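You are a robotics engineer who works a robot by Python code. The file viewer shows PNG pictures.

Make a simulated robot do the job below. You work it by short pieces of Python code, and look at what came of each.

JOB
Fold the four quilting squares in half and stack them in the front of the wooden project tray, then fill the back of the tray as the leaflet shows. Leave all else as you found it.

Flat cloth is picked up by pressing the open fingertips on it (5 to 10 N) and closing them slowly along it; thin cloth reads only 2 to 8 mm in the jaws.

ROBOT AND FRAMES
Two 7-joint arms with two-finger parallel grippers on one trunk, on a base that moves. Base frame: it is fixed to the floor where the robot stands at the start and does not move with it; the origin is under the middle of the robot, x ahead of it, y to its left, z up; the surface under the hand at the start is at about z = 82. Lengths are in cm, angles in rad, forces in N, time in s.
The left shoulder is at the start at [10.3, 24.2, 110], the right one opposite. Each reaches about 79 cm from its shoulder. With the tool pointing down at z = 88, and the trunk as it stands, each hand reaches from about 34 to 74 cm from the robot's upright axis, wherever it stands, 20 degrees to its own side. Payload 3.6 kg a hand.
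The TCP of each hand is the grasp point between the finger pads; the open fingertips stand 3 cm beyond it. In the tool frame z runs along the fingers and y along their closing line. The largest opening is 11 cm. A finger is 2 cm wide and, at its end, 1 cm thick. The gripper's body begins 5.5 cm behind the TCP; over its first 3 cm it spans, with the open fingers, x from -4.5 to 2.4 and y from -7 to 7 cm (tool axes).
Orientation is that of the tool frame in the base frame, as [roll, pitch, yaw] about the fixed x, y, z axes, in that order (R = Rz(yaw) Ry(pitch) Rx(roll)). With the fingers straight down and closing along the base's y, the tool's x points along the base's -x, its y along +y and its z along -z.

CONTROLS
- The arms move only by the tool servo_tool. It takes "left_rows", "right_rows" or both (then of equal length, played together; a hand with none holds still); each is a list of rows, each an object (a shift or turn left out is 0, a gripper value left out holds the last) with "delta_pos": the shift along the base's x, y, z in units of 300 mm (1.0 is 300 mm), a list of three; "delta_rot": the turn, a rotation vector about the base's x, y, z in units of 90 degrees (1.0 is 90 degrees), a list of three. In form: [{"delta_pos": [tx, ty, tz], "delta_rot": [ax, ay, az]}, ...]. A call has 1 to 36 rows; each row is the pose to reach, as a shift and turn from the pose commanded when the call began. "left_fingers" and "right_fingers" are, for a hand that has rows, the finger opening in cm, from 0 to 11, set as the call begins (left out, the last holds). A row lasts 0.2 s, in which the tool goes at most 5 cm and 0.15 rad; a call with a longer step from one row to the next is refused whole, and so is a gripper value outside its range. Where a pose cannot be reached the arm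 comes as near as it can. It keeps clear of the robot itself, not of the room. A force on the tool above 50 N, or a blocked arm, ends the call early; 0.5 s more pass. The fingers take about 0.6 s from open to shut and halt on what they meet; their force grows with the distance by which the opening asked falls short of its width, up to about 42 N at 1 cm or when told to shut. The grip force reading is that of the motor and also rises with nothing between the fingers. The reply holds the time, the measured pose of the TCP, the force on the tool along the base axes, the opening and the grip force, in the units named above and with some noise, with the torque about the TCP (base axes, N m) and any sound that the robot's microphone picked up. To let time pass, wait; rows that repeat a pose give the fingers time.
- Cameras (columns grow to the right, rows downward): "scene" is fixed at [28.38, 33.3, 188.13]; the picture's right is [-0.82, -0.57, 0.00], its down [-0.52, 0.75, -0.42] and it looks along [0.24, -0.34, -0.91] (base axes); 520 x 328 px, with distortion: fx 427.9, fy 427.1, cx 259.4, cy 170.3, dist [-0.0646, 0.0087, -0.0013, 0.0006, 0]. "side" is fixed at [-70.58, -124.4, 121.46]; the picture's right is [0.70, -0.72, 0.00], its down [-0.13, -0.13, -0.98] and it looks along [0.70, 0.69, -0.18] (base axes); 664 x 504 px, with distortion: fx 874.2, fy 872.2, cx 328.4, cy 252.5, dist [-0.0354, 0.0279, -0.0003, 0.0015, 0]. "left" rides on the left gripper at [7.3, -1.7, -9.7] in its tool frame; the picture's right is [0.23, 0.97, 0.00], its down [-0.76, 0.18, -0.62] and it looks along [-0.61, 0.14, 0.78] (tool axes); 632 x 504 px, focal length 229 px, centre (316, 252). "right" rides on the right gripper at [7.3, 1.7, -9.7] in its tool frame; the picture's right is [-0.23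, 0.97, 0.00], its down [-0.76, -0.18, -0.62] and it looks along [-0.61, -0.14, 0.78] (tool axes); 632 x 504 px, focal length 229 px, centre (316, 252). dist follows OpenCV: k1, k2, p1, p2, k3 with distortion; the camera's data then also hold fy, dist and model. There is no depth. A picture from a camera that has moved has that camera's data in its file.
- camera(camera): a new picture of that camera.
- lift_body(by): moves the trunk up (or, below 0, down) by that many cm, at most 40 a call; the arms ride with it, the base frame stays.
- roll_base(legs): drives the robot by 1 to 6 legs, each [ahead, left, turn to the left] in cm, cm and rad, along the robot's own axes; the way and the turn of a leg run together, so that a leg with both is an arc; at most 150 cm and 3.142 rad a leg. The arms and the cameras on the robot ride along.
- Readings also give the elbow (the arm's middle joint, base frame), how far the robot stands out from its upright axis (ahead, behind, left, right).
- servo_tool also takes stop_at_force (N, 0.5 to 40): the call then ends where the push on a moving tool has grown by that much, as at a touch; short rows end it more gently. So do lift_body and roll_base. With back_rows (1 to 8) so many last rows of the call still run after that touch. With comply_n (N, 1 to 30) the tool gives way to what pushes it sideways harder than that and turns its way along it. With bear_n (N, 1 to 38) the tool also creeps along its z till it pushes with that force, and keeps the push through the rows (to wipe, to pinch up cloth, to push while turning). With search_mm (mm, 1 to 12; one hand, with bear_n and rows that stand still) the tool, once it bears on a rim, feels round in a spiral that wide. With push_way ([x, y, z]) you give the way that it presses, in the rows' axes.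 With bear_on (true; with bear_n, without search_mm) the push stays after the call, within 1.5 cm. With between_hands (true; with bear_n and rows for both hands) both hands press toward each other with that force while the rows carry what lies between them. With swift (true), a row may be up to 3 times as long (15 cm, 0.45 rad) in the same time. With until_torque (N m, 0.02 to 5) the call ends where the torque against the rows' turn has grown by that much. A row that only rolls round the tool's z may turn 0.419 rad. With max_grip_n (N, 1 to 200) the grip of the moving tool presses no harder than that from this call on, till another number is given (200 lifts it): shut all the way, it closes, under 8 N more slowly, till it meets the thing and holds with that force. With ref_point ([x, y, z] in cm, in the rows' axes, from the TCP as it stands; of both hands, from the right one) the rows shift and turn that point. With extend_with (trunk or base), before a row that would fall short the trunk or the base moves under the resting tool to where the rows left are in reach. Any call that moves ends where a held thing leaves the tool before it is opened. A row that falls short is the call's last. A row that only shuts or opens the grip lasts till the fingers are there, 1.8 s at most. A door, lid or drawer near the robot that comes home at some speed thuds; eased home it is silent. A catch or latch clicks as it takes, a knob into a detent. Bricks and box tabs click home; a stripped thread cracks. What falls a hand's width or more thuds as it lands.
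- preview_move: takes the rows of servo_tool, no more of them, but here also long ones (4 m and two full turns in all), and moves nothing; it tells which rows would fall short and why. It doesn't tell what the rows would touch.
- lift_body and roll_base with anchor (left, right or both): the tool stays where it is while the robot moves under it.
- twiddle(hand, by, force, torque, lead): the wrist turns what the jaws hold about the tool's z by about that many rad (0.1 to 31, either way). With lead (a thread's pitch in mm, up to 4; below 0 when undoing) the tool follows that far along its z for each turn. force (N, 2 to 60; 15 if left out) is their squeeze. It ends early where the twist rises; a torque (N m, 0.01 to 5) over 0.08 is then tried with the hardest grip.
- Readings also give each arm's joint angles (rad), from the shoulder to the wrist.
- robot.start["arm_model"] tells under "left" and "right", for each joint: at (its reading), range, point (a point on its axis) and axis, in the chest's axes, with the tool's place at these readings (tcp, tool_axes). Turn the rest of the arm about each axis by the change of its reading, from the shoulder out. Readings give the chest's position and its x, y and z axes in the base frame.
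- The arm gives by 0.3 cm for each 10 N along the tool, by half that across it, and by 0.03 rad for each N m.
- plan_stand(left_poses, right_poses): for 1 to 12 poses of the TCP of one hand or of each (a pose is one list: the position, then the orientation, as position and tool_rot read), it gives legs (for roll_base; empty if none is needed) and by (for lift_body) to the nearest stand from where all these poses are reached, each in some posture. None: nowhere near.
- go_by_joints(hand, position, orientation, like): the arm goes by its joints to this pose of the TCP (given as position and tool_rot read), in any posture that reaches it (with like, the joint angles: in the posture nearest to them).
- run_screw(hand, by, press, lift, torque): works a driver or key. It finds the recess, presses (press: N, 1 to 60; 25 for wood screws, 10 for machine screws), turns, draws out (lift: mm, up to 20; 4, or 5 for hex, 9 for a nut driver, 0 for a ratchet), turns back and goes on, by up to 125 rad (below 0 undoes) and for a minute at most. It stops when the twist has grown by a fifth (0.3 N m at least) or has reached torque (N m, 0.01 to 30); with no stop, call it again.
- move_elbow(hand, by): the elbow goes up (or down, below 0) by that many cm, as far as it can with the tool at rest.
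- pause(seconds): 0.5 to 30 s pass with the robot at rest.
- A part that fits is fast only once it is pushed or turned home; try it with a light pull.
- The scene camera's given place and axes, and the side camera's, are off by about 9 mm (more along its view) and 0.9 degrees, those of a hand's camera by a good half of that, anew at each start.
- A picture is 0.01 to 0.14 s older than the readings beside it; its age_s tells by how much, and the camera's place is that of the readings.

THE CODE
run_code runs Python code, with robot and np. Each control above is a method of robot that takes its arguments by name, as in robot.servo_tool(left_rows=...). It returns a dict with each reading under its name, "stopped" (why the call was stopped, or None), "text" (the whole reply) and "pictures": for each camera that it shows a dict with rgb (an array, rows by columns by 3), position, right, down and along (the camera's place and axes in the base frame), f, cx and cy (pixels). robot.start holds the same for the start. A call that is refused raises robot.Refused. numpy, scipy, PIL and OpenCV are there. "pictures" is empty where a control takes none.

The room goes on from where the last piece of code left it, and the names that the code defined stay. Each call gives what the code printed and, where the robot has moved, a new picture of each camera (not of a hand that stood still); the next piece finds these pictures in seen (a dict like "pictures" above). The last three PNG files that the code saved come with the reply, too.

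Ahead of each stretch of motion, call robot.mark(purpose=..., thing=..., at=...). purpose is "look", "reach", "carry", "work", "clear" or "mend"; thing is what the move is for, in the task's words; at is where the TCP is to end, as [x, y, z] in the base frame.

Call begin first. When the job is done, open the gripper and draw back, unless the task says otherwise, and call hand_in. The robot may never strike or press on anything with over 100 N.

Request:
begin()

```text
The code runs in /workdir/runs/start0.
time_s: 0.0
left_position: [40.39, 19.13, 103.88]
left_tool_rot: [-3.142, -0.002, 3.136]
left_contact_force: [0.0, 0.0, 0.0]
left_ft_torque: [0.0, 0.0, 0.0]
left_grip_width: 11.0
left_gripper_force: 0.2
left_joint angles: [2.224, 0.871, -1.585, 2.173, 2.66, -2.051, 2.007]
left_elbow: [30.7, 46.08, 119.01]
right_position: [37.87, -16.37, 102.9]
right_tool_rot: [3.14, -0.005, -3.138]
right_contact_force: [0.0, 0.0, 0.0]
right_ft_torque: [0.0, 0.0, 0.0]
right_grip_width: 11.0
right_gripper_force: 0.2
right_joint angles: [2.08, 0.798, -1.424, 2.255, -1.92, 2.115, -2.372]
right_elbow: [33.1, -44.51, 116.9]
trunk travel left (down, up): [-21.7, 54.6]
robot x, y, heading: [-0.16, -0.4, 0.001]
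stands out: [46.0, 27.0, 52.0, 51.0]
chest position: [8.38, -0.01, 110.38]
chest axes: [[0.9727, 0.0, -0.232], [0.0, 1.0, 0.0], [0.232, 0.0, 0.9727]]
at 0 s; pictures: scene, right, left, side
```

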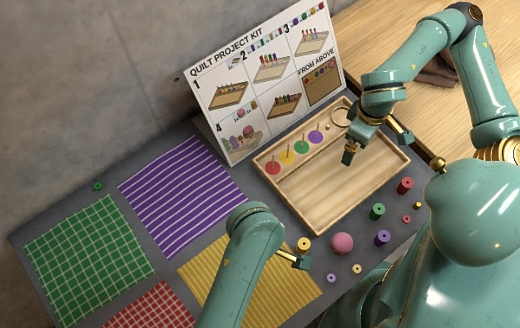

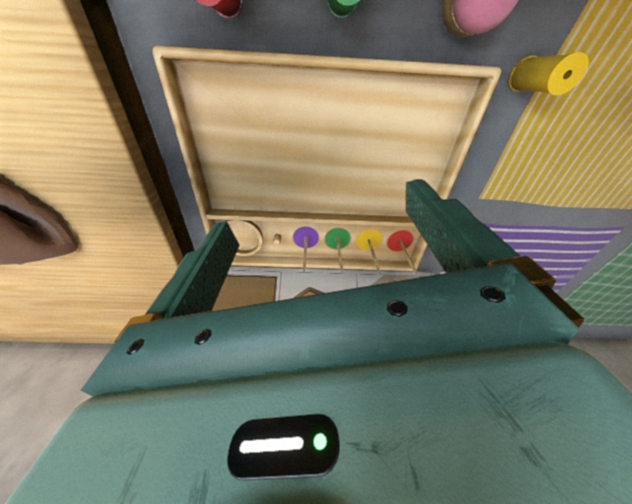

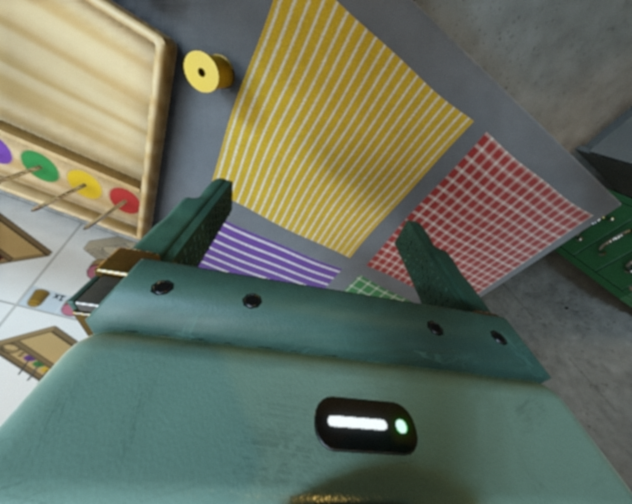

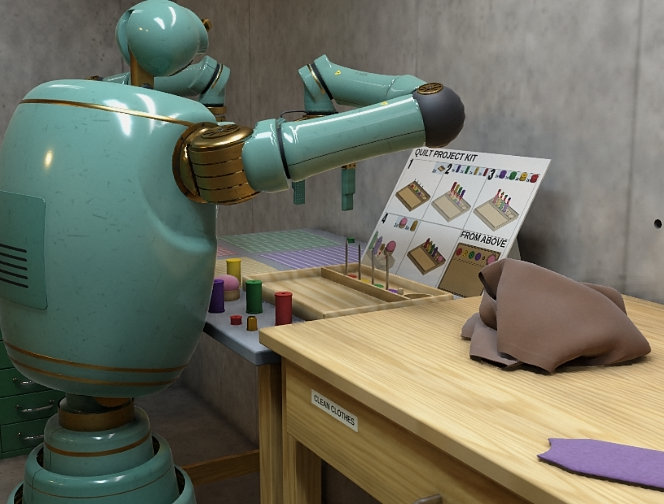

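```python
from PIL import Image
import cv2, os
print(os.getcwd())
print(robot.start.keys())
P=robot.start['pictures']
for k,v in P.items():
    print(k,{a:(b if a!='rgb' else b.shape) for a,b in v.items()})
def up(img,box,s,name):
    im=Image.fromarray(np.asarray(img).astype(np.uint8)).crop(box)
    im=im.resize((int(im.width*s),int(im.height*s)),Image.LANCZOS); im.save(name); return name
up(P['scene']['rgb'],(170,0,370,180),6,'a.png')
up(P['side']['rgb'],(350,135,560,315),6,'b.png')
up(P['scene']['rgb'],(0,0,520,328),3,'c.png')
print(robot.start['arm_model'])
```

```text
/workdir/runs/start0
dict_keys(['stopped', 'text', 'time_s', 'left_position', 'left_tool_rot', 'left_contact_force', 'left_ft_torque', 'left_grip_width', 'left_gripper_force', 'left_joint angles', 'left_elbow', 'right_position', 'right_tool_rot', 'right_contact_force', 'right_ft_torque', 'right_grip_width', 'right_gripper_force', 'right_joint angles', 'right_elbow', 'trunk travel left (down, up)', 'robot x, y, heading', 'stands out', 'chest position', 'chest axes', 'pictures', 'arm_model'])
scene {'position': array([ 28.38,  33.3 , 188.13]), 'right': array([-0.8199, -0.5725,  0.    ]), 'down': array([-0.5206,  0.7456, -0.416 ]), 'along': array([ 0.2382, -0.3411, -0.9094]), 'f': 427.9, 'cx': 259.4, 'cy': 170.3, 'fy': 427.1, 'dist': array([-0.0646,  0.0087, -0.0013,  0.0006,  0.    ]), 'model': 'radial', 'age_s': 0.123, 'rgb': (328, 520, 3)}
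right {'position': array([ 30.59, -14.73, 112.68]), 'right': array([ 2.248e-01,  9.744e-01, -8.000e-04]), 'down': array([ 0.7661, -0.1763,  0.6181]), 'along': array([ 0.6021, -0.1395, -0.7861]), 'f': 229.3, 'cx': 316.0, 'cy': 252.0, 'age_s': 0.119, 'rgb': (504, 632, 3)}
left {'position': array([ 33.05,  17.46, 113.6 ]), 'right': array([-2.223e-01,  9.750e-01, -3.000e-04]), 'down': array([0.7645, 0.1745, 0.6205]), 'along': array([ 0.6051,  0.1376, -0.7842]), 'f': 229.3, 'cx': 316.0, 'cy': 252.0, 'age_s': 0.126, 'rgb': (504, 632, 3)}
side {'position': array([ -70.58, -124.4 ,  121.46]), 'right': array([ 0.6986, -0.7156,  0.    ]), 'down': array([-0.1314, -0.1283, -0.983 ]), 'along': array([ 0.7034,  0.6867, -0.1836]), 'f': 874.2, 'cx': 328.4, 'cy': 252.5, 'fy': 872.2, 'dist': array([-0.0354,  0.0279, -0.0003,  0.0015,  0.    ]), 'model': 'radial', 'age_s': 0.117, 'rgb': (504, 664, 3)}
{'left': {'at': [2.22355, 0.87022, -1.58493, 2.17381, 2.65918, -2.05163, 2.00661], 'range': [[-1.15192, 2.96706], [-0.40143, 2.56563], [-2.56563, 2.56563], [0.03491, 2.51327], [-2.86234, 2.86234], [-2.86234, 2.86234], [-3.00197, 3.00197]], 'point': [[1.93, 17.37, 0.02], [1.93, 24.17, 0.02], [6.72, 31.32, 3.68], [19.7, 46.14, 13.57], [23.94, 38.02, 16.65], [28.18, 19.13, 19.61], [29.45, 19.13, 14.26]], 'axis': [[0.0, -1.0, 0.0], [-0.6079, 0.0, 0.794], [-0.5119, -0.7644, -0.3919], [0.5993, 0.0091, -0.8005], [-0.2166, 0.9645, -0.1512], [-0.8776, 0.3694, 0.3055], [-0.231, 0.0005, 0.973]], 'slides': [False, False, False, False, False, False, False], 'tcp': [32.57, 19.12, 1.12], 'tool_axes': [[-0.9729, 0.0045, -0.231], [0.0045, 1.0, 0.0006], [0.231, -0.0005, -0.973]]}, 'right': {'at': [2.08078, 0.79762, -1.42349, 2.25462, -1.92073, 2.11447, -2.37173], 'range': [[-1.15192, 2.96706], [-0.40143, 2.56563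], [-2.56563, 2.56563], [0.03491, 2.51327], [-2.86234, 2.86234], [-2.86234, 2.86234], [-3.00197, 3.00197]], 'point': [[1.93, -17.37, 0.02], [1.93, -24.17, 0.02], [7.63, -30.87, 3.21], [22.53, -44.49, 12.05], [25.27, -35.73, 15.09], [26.02, -16.39, 18.06], [27.27, -16.38, 12.71]], 'axis': [[0.0, -1.0, 0.0], [0.4887, 0.0, -0.8724], [0.6093, -0.7157, 0.3413], [-0.575, -0.1025, 0.8117], [0.0382, 0.9877, 0.1517], [-0.475, 0.6206, -0.6238], [0.2276, 0.0013, -0.9738]], 'slides': [False, False, False, False, False, False, False], 'tcp': [30.34, -16.36, -0.44], 'tool_axes': [[-0.9738, -0.0029, -0.2276], [-0.0031, 1.0, 0.0006], [0.2276, 0.0013, -0.9738]]}}
at 0 s; pictures: a.png, b.png, c.png
```

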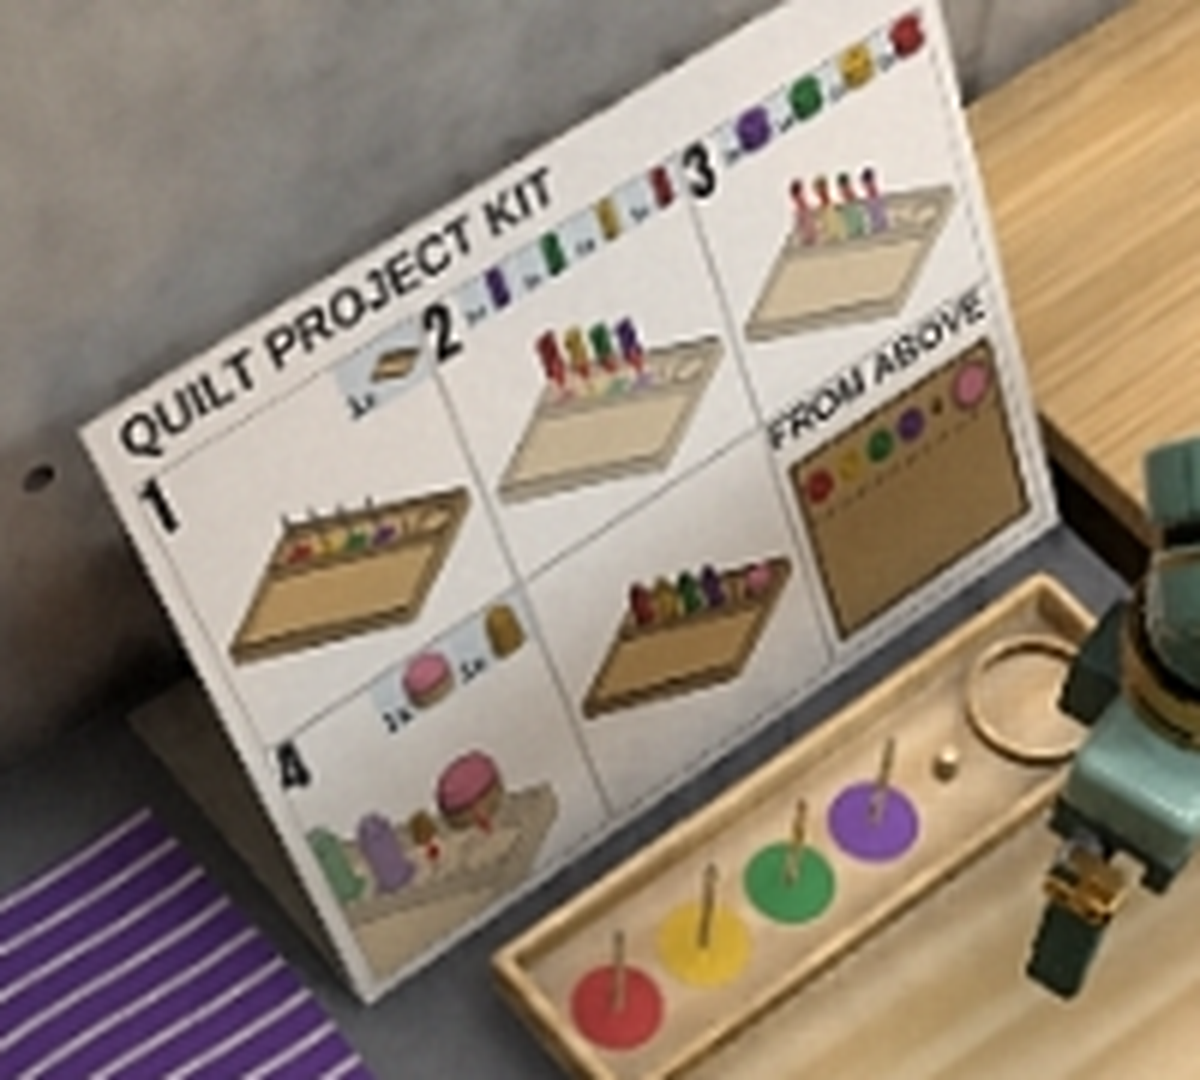

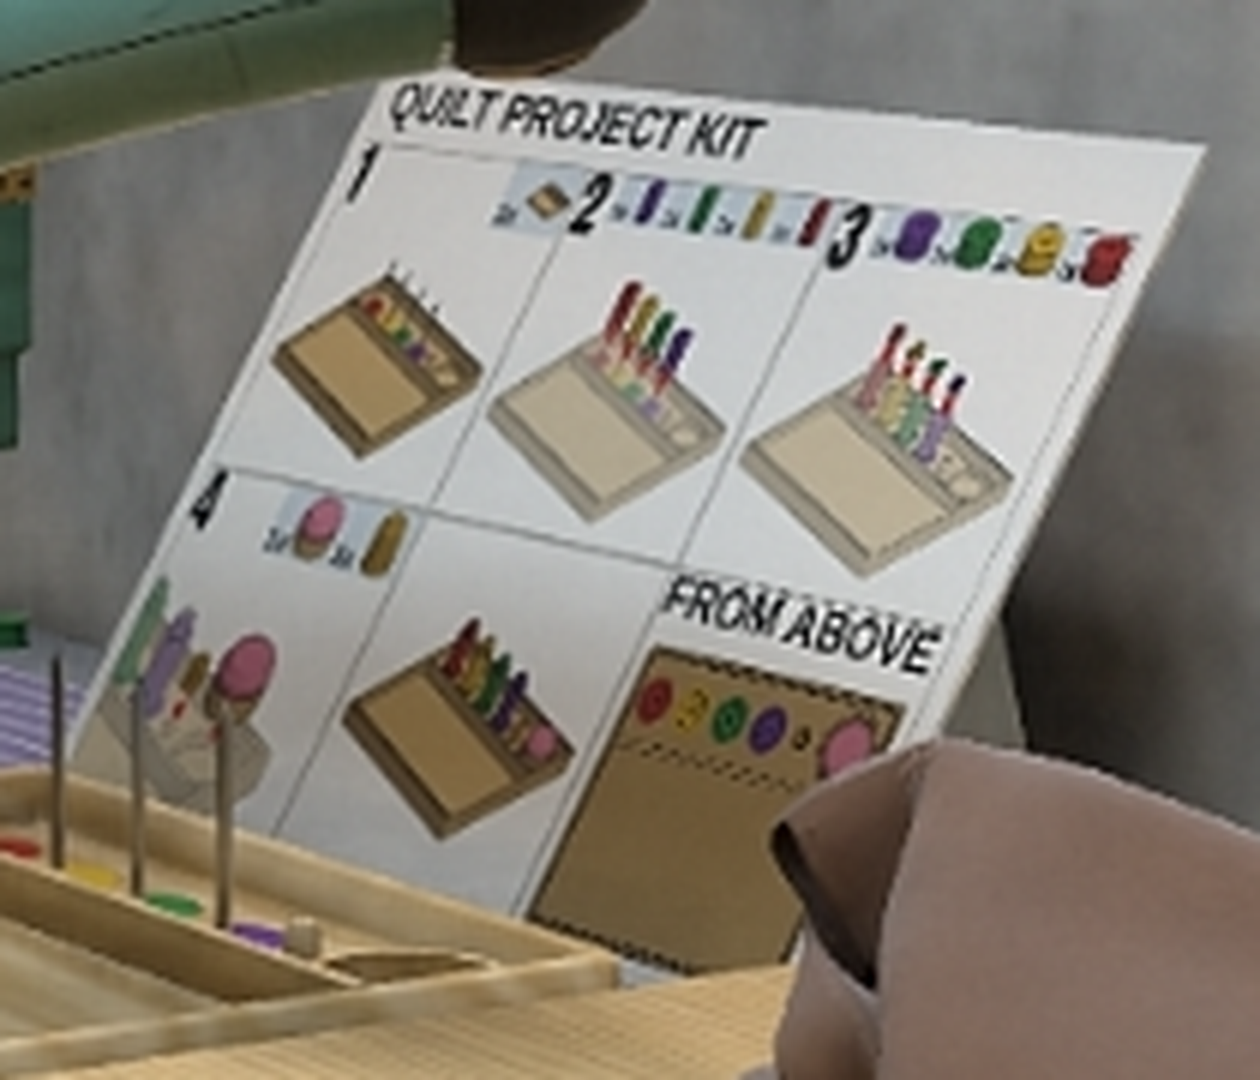

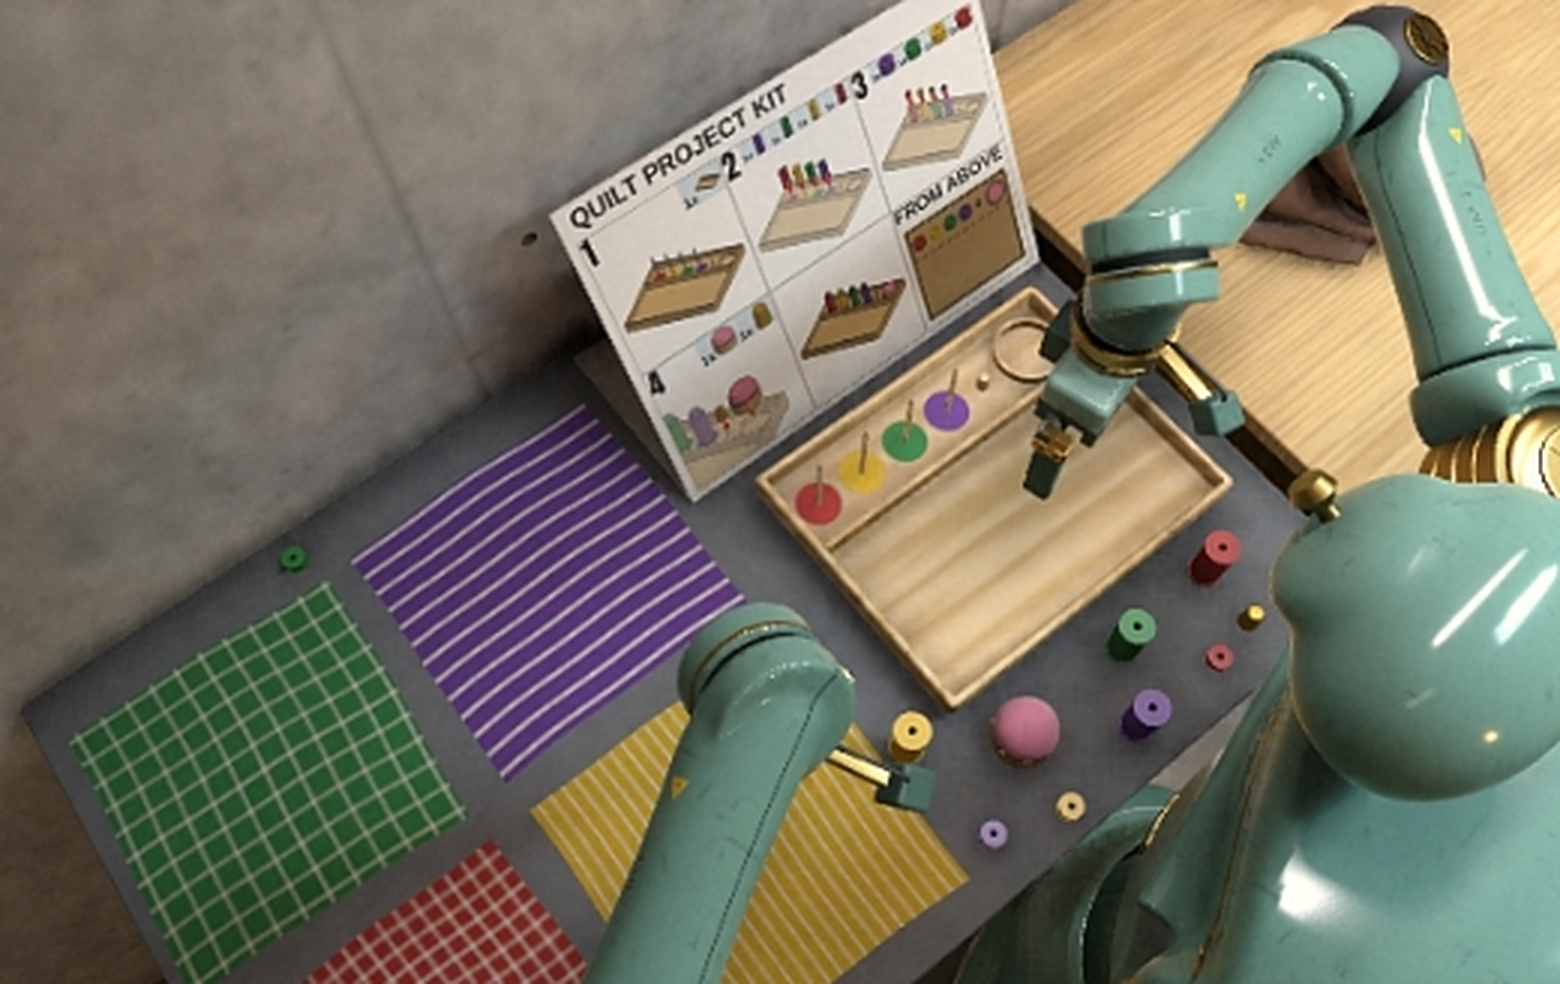

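```python
from scipy.spatial.transform import Rotation as Rot
from scipy.optimize import least_squares
from PIL import ImageDraw
def camR(c):
    R=np.array([c['right'],c['down'],c['along']],float)
    u,s,vt=np.linalg.svd(R); return u@vt
def camK(c): return np.array([[c['f'],0,c['cx']],[0,c.get('fy',c['f']),c['cy']],[0,0,1.]])
def proj(c,X):
    X=np.asarray(X,float); sh=X.shape[:-1]
    Y=(X.reshape(-1,3)-np.asarray(c['position']))@camR(c).T
    x=Y[:,0]/Y[:,2]; y=Y[:,1]/Y[:,2]
    if 'dist' in c and c['dist'] is not None:
        k1,k2,p1,p2,k3=c['dist']; r2=x*x+y*y; d=1+k1*r2+k2*r2**2+k3*r2**3
        x,y=x*d+2*p1*x*y+p2*(r2+2*x*x), y*d+p1*(r2+2*y*y)+2*p2*x*y
    uv=np.stack([c['f']*x+c['cx'],c.get('fy',c['f'])*y+c['cy']],-1)
    uv[Y[:,2]<=0]=-1e4
    return uv.reshape(sh+(2,))
def ray(c,uv):
    p=cv2.undistortPoints(np.array(uv,float).reshape(-1,1,2),camK(c),np.array(c.get('dist',np.zeros(5)),float)).reshape(-1,2)
    d=np.c_[p,np.ones(len(p))]@camR(c); return d/np.linalg.norm(d,axis=1,keepdims=True)
def onz(c,uv,z):
    d=ray(c,uv); o=np.asarray(c['position'],float); t=(z-o[2])/d[:,2]; r=o+d*t[:,None]
    return r[0] if np.ndim(uv)==1 else r
def tri(obs):
    A=np.zeros((3,3));b=np.zeros(3)
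    for c,uv in obs:
        d=ray(c,uv)[0]; M=np.eye(3)-np.outer(d,d); A+=M; b+=M@np.asarray(c['position'])
    X=np.linalg.solve(A,b); return X,[np.round(proj(c,X)-np.array(uv),1) for c,uv in obs]
def ortho(c,z,xr,yr,s,name=None,grid=5,img=None):
    xs=np.arange(xr[1],xr[0],-1/s); ys=np.arange(yr[1],yr[0],-1/s)
    Yg,Xg=np.meshgrid(ys,xs); uv=proj(c,np.stack([Xg,Yg,np.full_like(Xg,z)],-1)).astype(np.float32)
    im=cv2.remap(np.asarray(c['rgb'] if img is None else img).astype(np.uint8),uv[...,0],uv[...,1],cv2.INTER_CUBIC)
    if name:
        I=Image.fromarray(im); D=ImageDraw.Draw(I,'RGBA')
        if grid:
            for x in np.arange(np.ceil(xr[0]/grid)*grid,xr[1],grid):
                r=(xr[1]-x)*s; D.line([(0,r),(I.width,r)],fill=(0,255,255,70)); D.text((2,r),f'{x:g}',fill=(0,255,255,255))
            for y in np.arange(np.ceil(yr[0]/grid)*grid,yr[1],grid):
                q=(yr[1]-y)*s; D.line([(q,0),(q,I.height)],fill=(0,255,255,70)); D.text((q+2,2),f'{y:g}',fill=(0,255,255,255))
        I.save(name)
    return im
def snap(name,n=6):
    ims=[]
    for i in range(n):
        r=robot.camera(camera=name); c=r['pictures'][name]; ims.append(np.asarray(c['rgb'],float))
    c=dict(c); c['rgb']=np.clip(np.mean(ims,0)+.5,0,255).astype(np.uint8); return c
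S0={k:snap(k) for k in ['scene','side','left','right']}
print(robot.camera(camera='scene')['text'])
ortho(S0['scene'],82,(15,85),(-35,70),14,'a.png')
ortho(S0['left'],82,(15,85),(-35,70),14,'b.png')
ortho(S0['right'],82,(15,85),(-35,70),14,'c.png')
```

```text
taken
at 0 s; pictures: a.png, b.png, c.png
```

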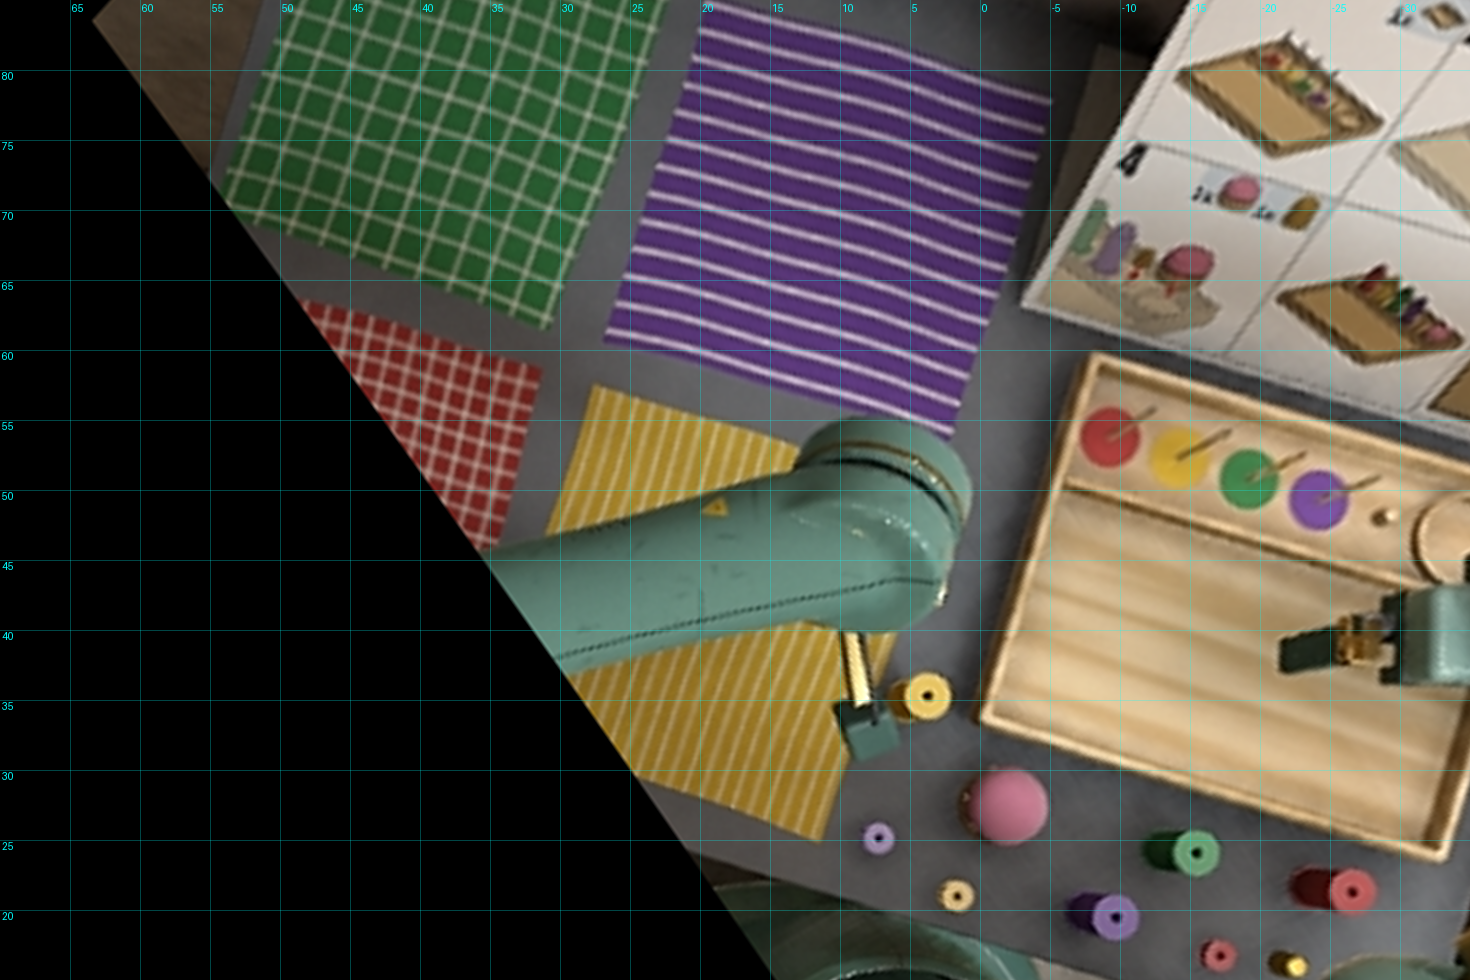

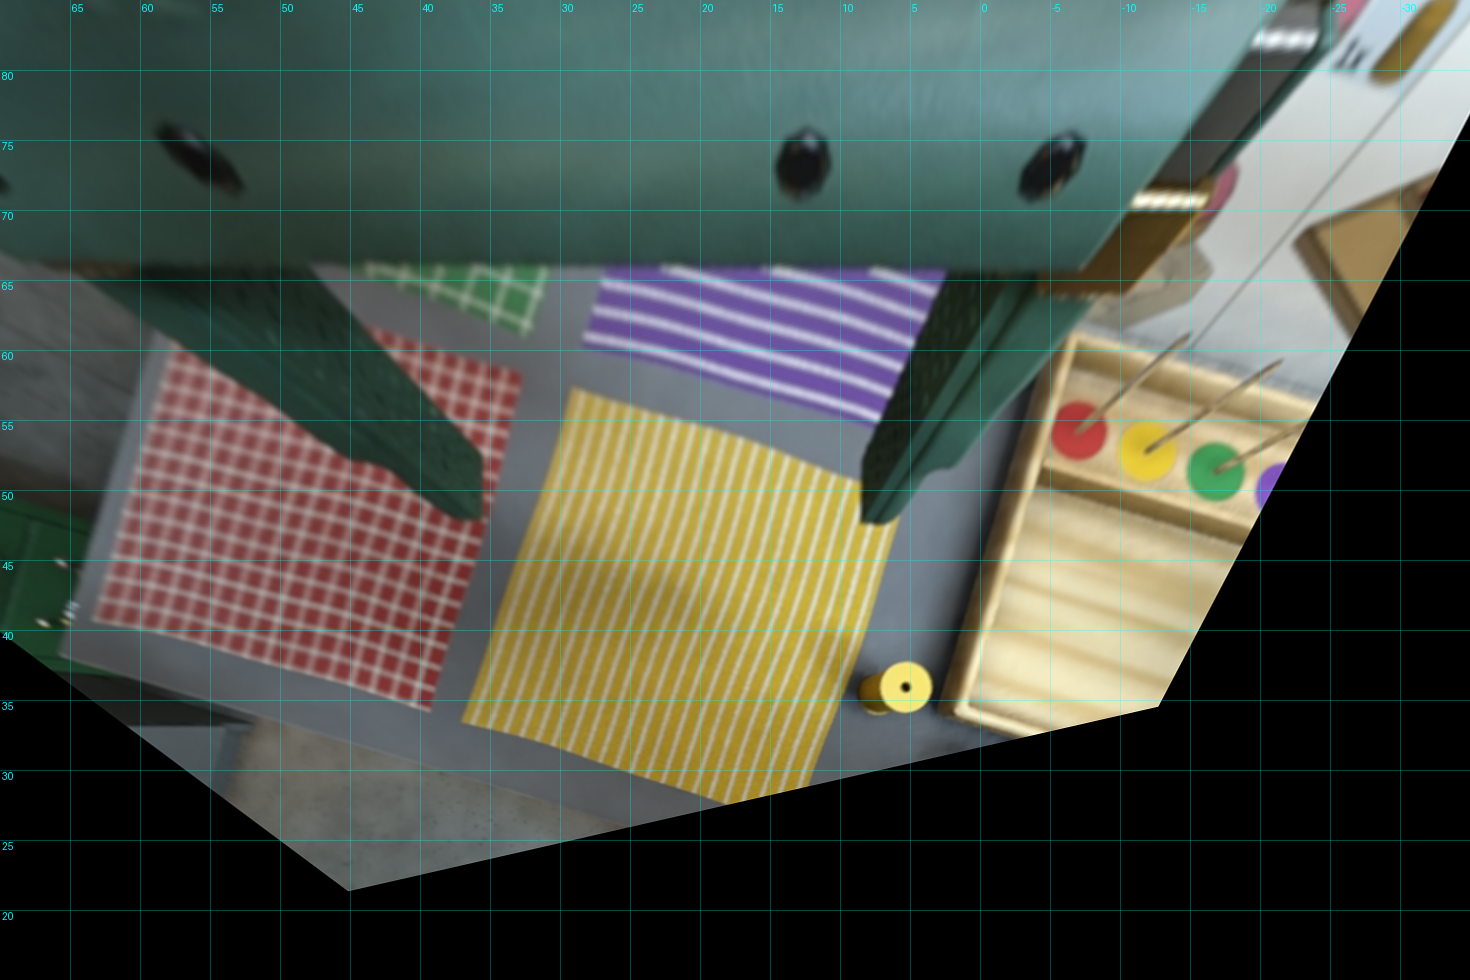

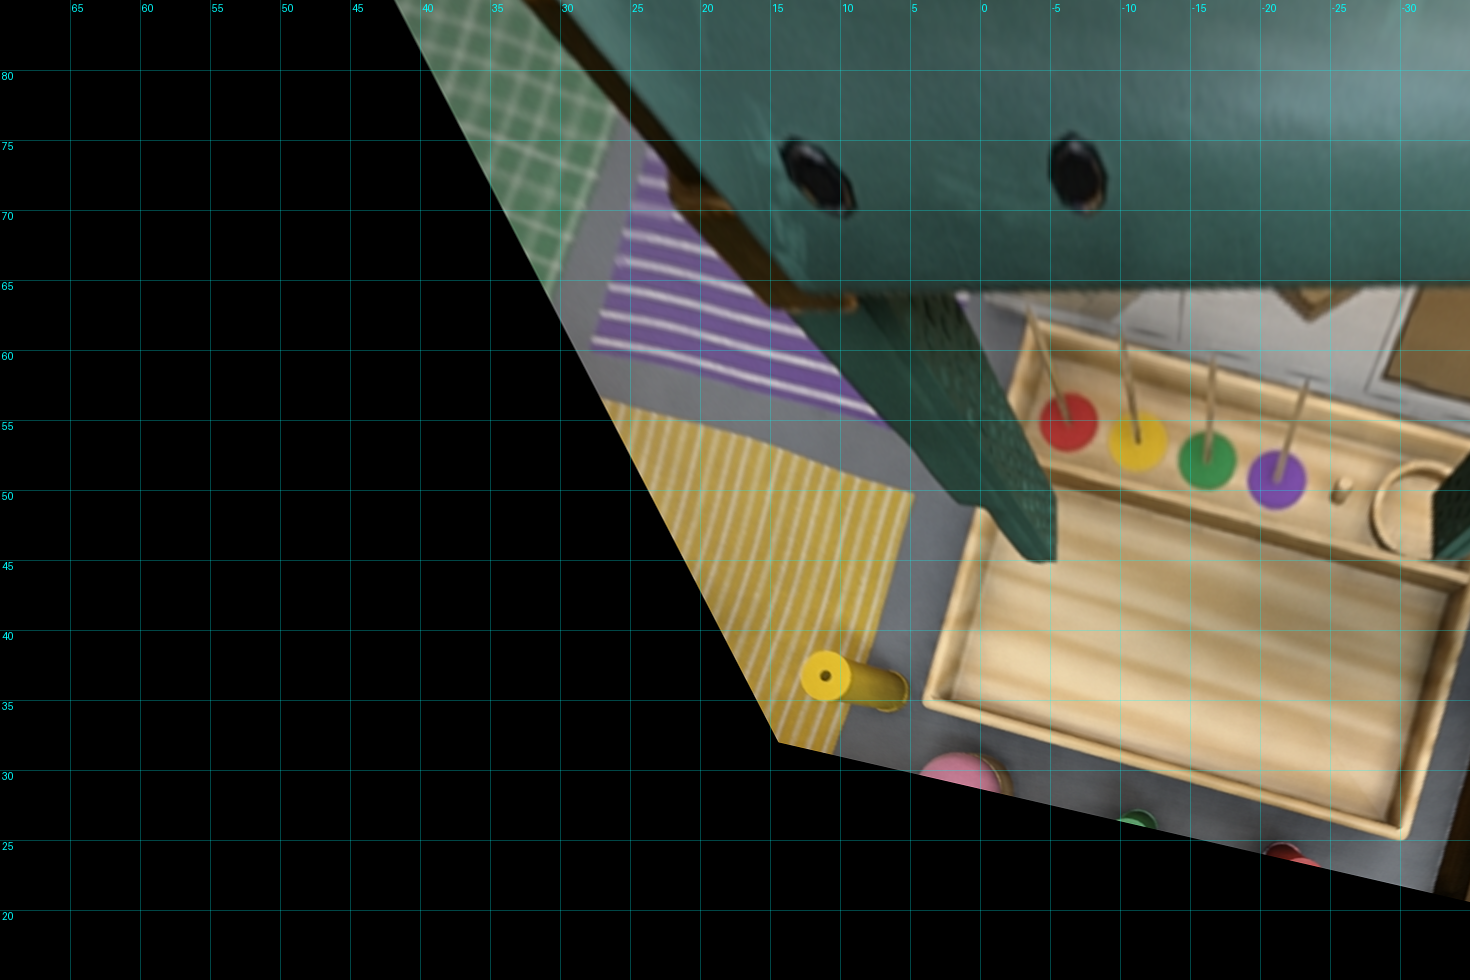

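```python
def zoom(img,box,s,name,step=10,pts=None):
    im=Image.fromarray(np.asarray(img).astype(np.uint8)).crop(box)
    im=im.resize((int(im.width*s),int(im.height*s)),Image.BICUBIC); D=ImageDraw.Draw(im,'RGBA')
    if step:
        for u in range(int(np.ceil(box[0]/step)*step),box[2],step):
            q=(u+.5-box[0])*s; D.line([(q,0),(q,8)],fill=(0,255,255,255)); D.text((q+2,8),str(u),fill=(0,255,255,255))
        for v in range(int(np.ceil(box[1]/step)*step),box[3],step):
            q=(v+.5-box[1])*s; D.line([(0,q),(8,q)],fill=(0,255,255,255)); D.text((10,q-4),str(v),fill=(0,255,255,255))
    if pts is not None:
        for p in np.asarray(pts).reshape(-1,2):
            x=(p[0]+.5-box[0])*s;y=(p[1]+.5-box[1])*s; D.ellipse([x-1.5,y-1.5,x+1.5,y+1.5],fill=(255,0,255,255))
    im.save(name)
zoom(S0['scene']['rgb'],(240,85,440,295),6,'a.png')
zoom(S0['side']['rgb'],(190,220,470,340),6,'b.png')
zoom(S0['right']['rgb'],(140,0,632,290),3,'c.png',20)
```

```text
at 0 s; pictures: a.png, b.png, c.png
```

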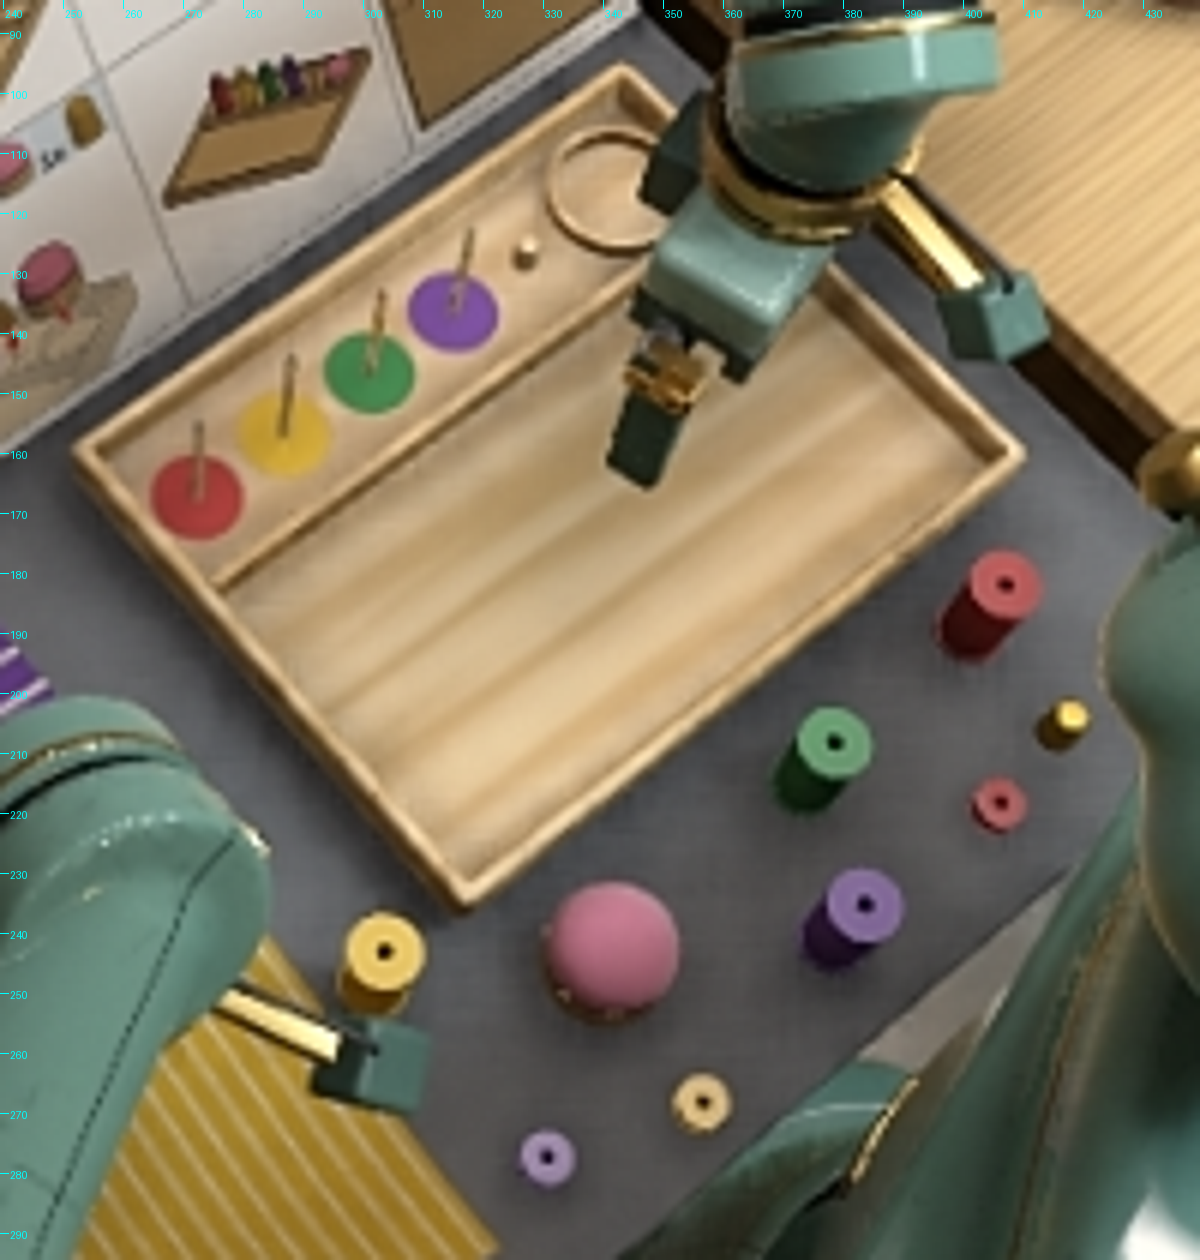

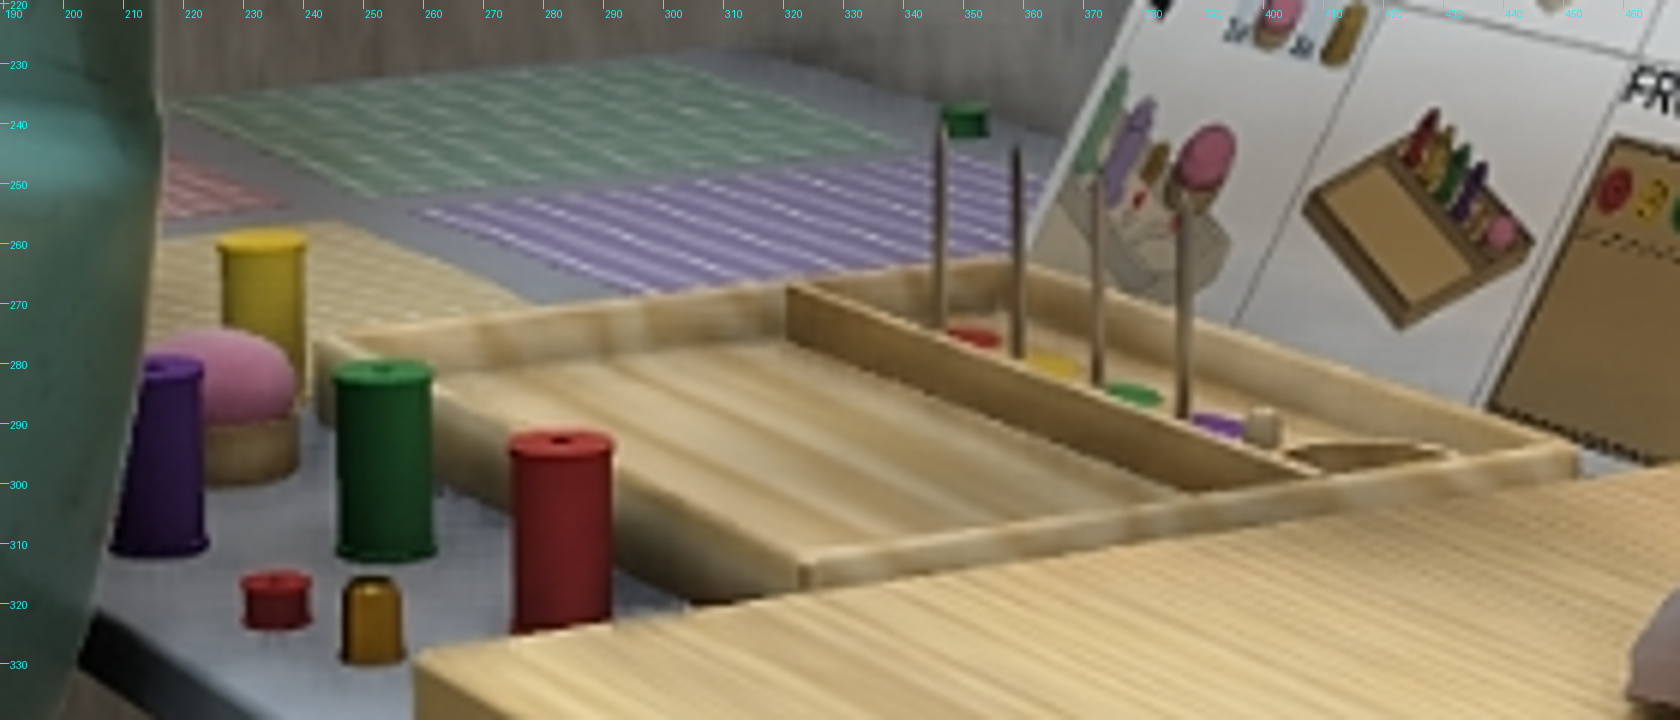

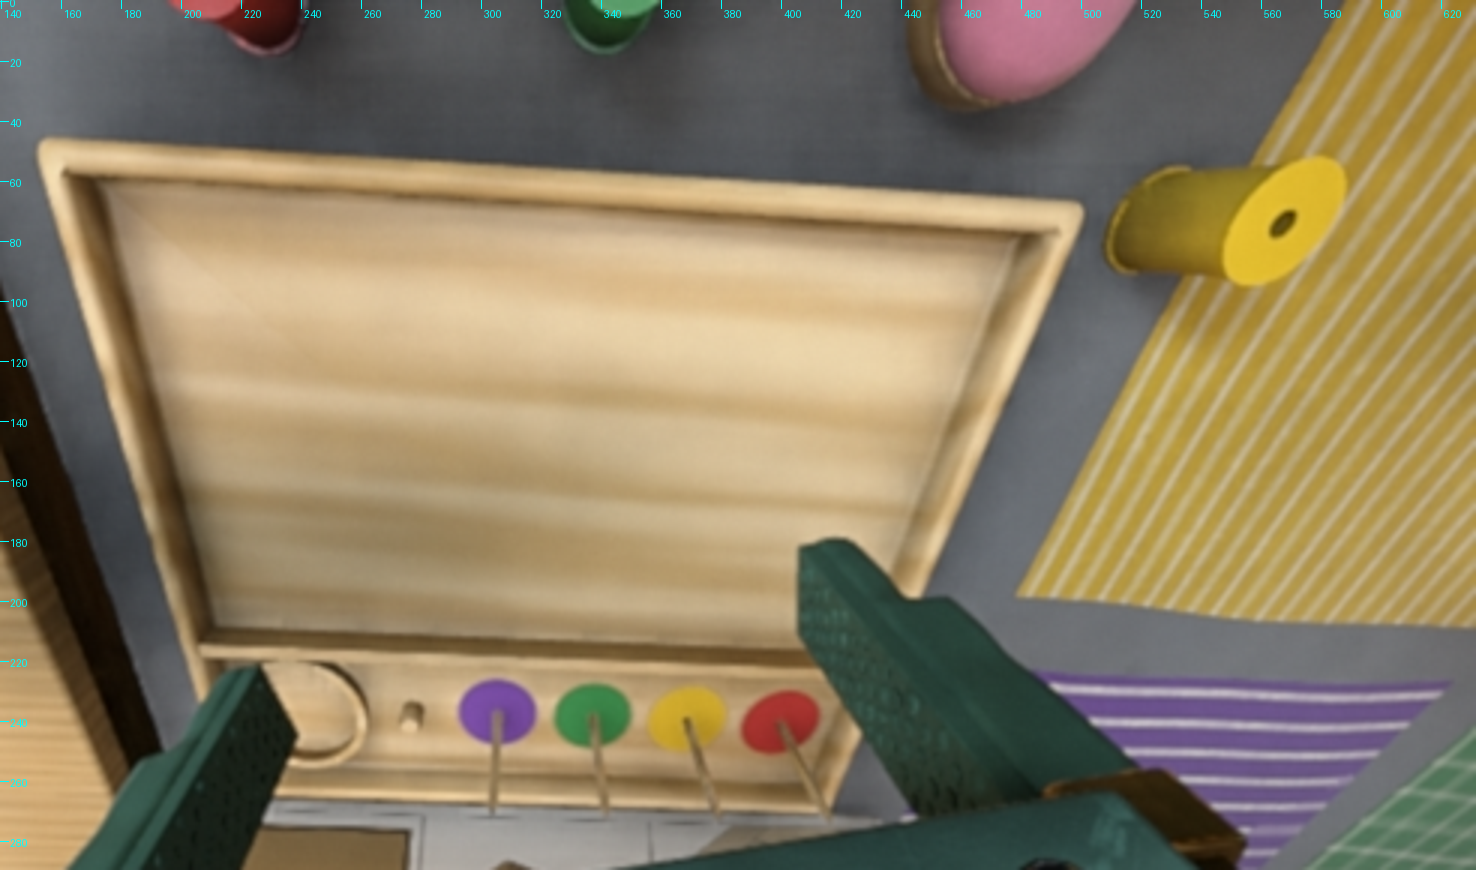

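```python
zoom(S0['left']['rgb'],(0,0,632,320),2.5,'a.png',20)
zoom(S0['scene']['rgb'],(0,110,340,328),4.5,'b.png',10)
zoom(S0['side']['rgb'],(0,0,664,504),2,'c.png',50)
```

```text
at 0 s; pictures: a.png, b.png, c.png
```

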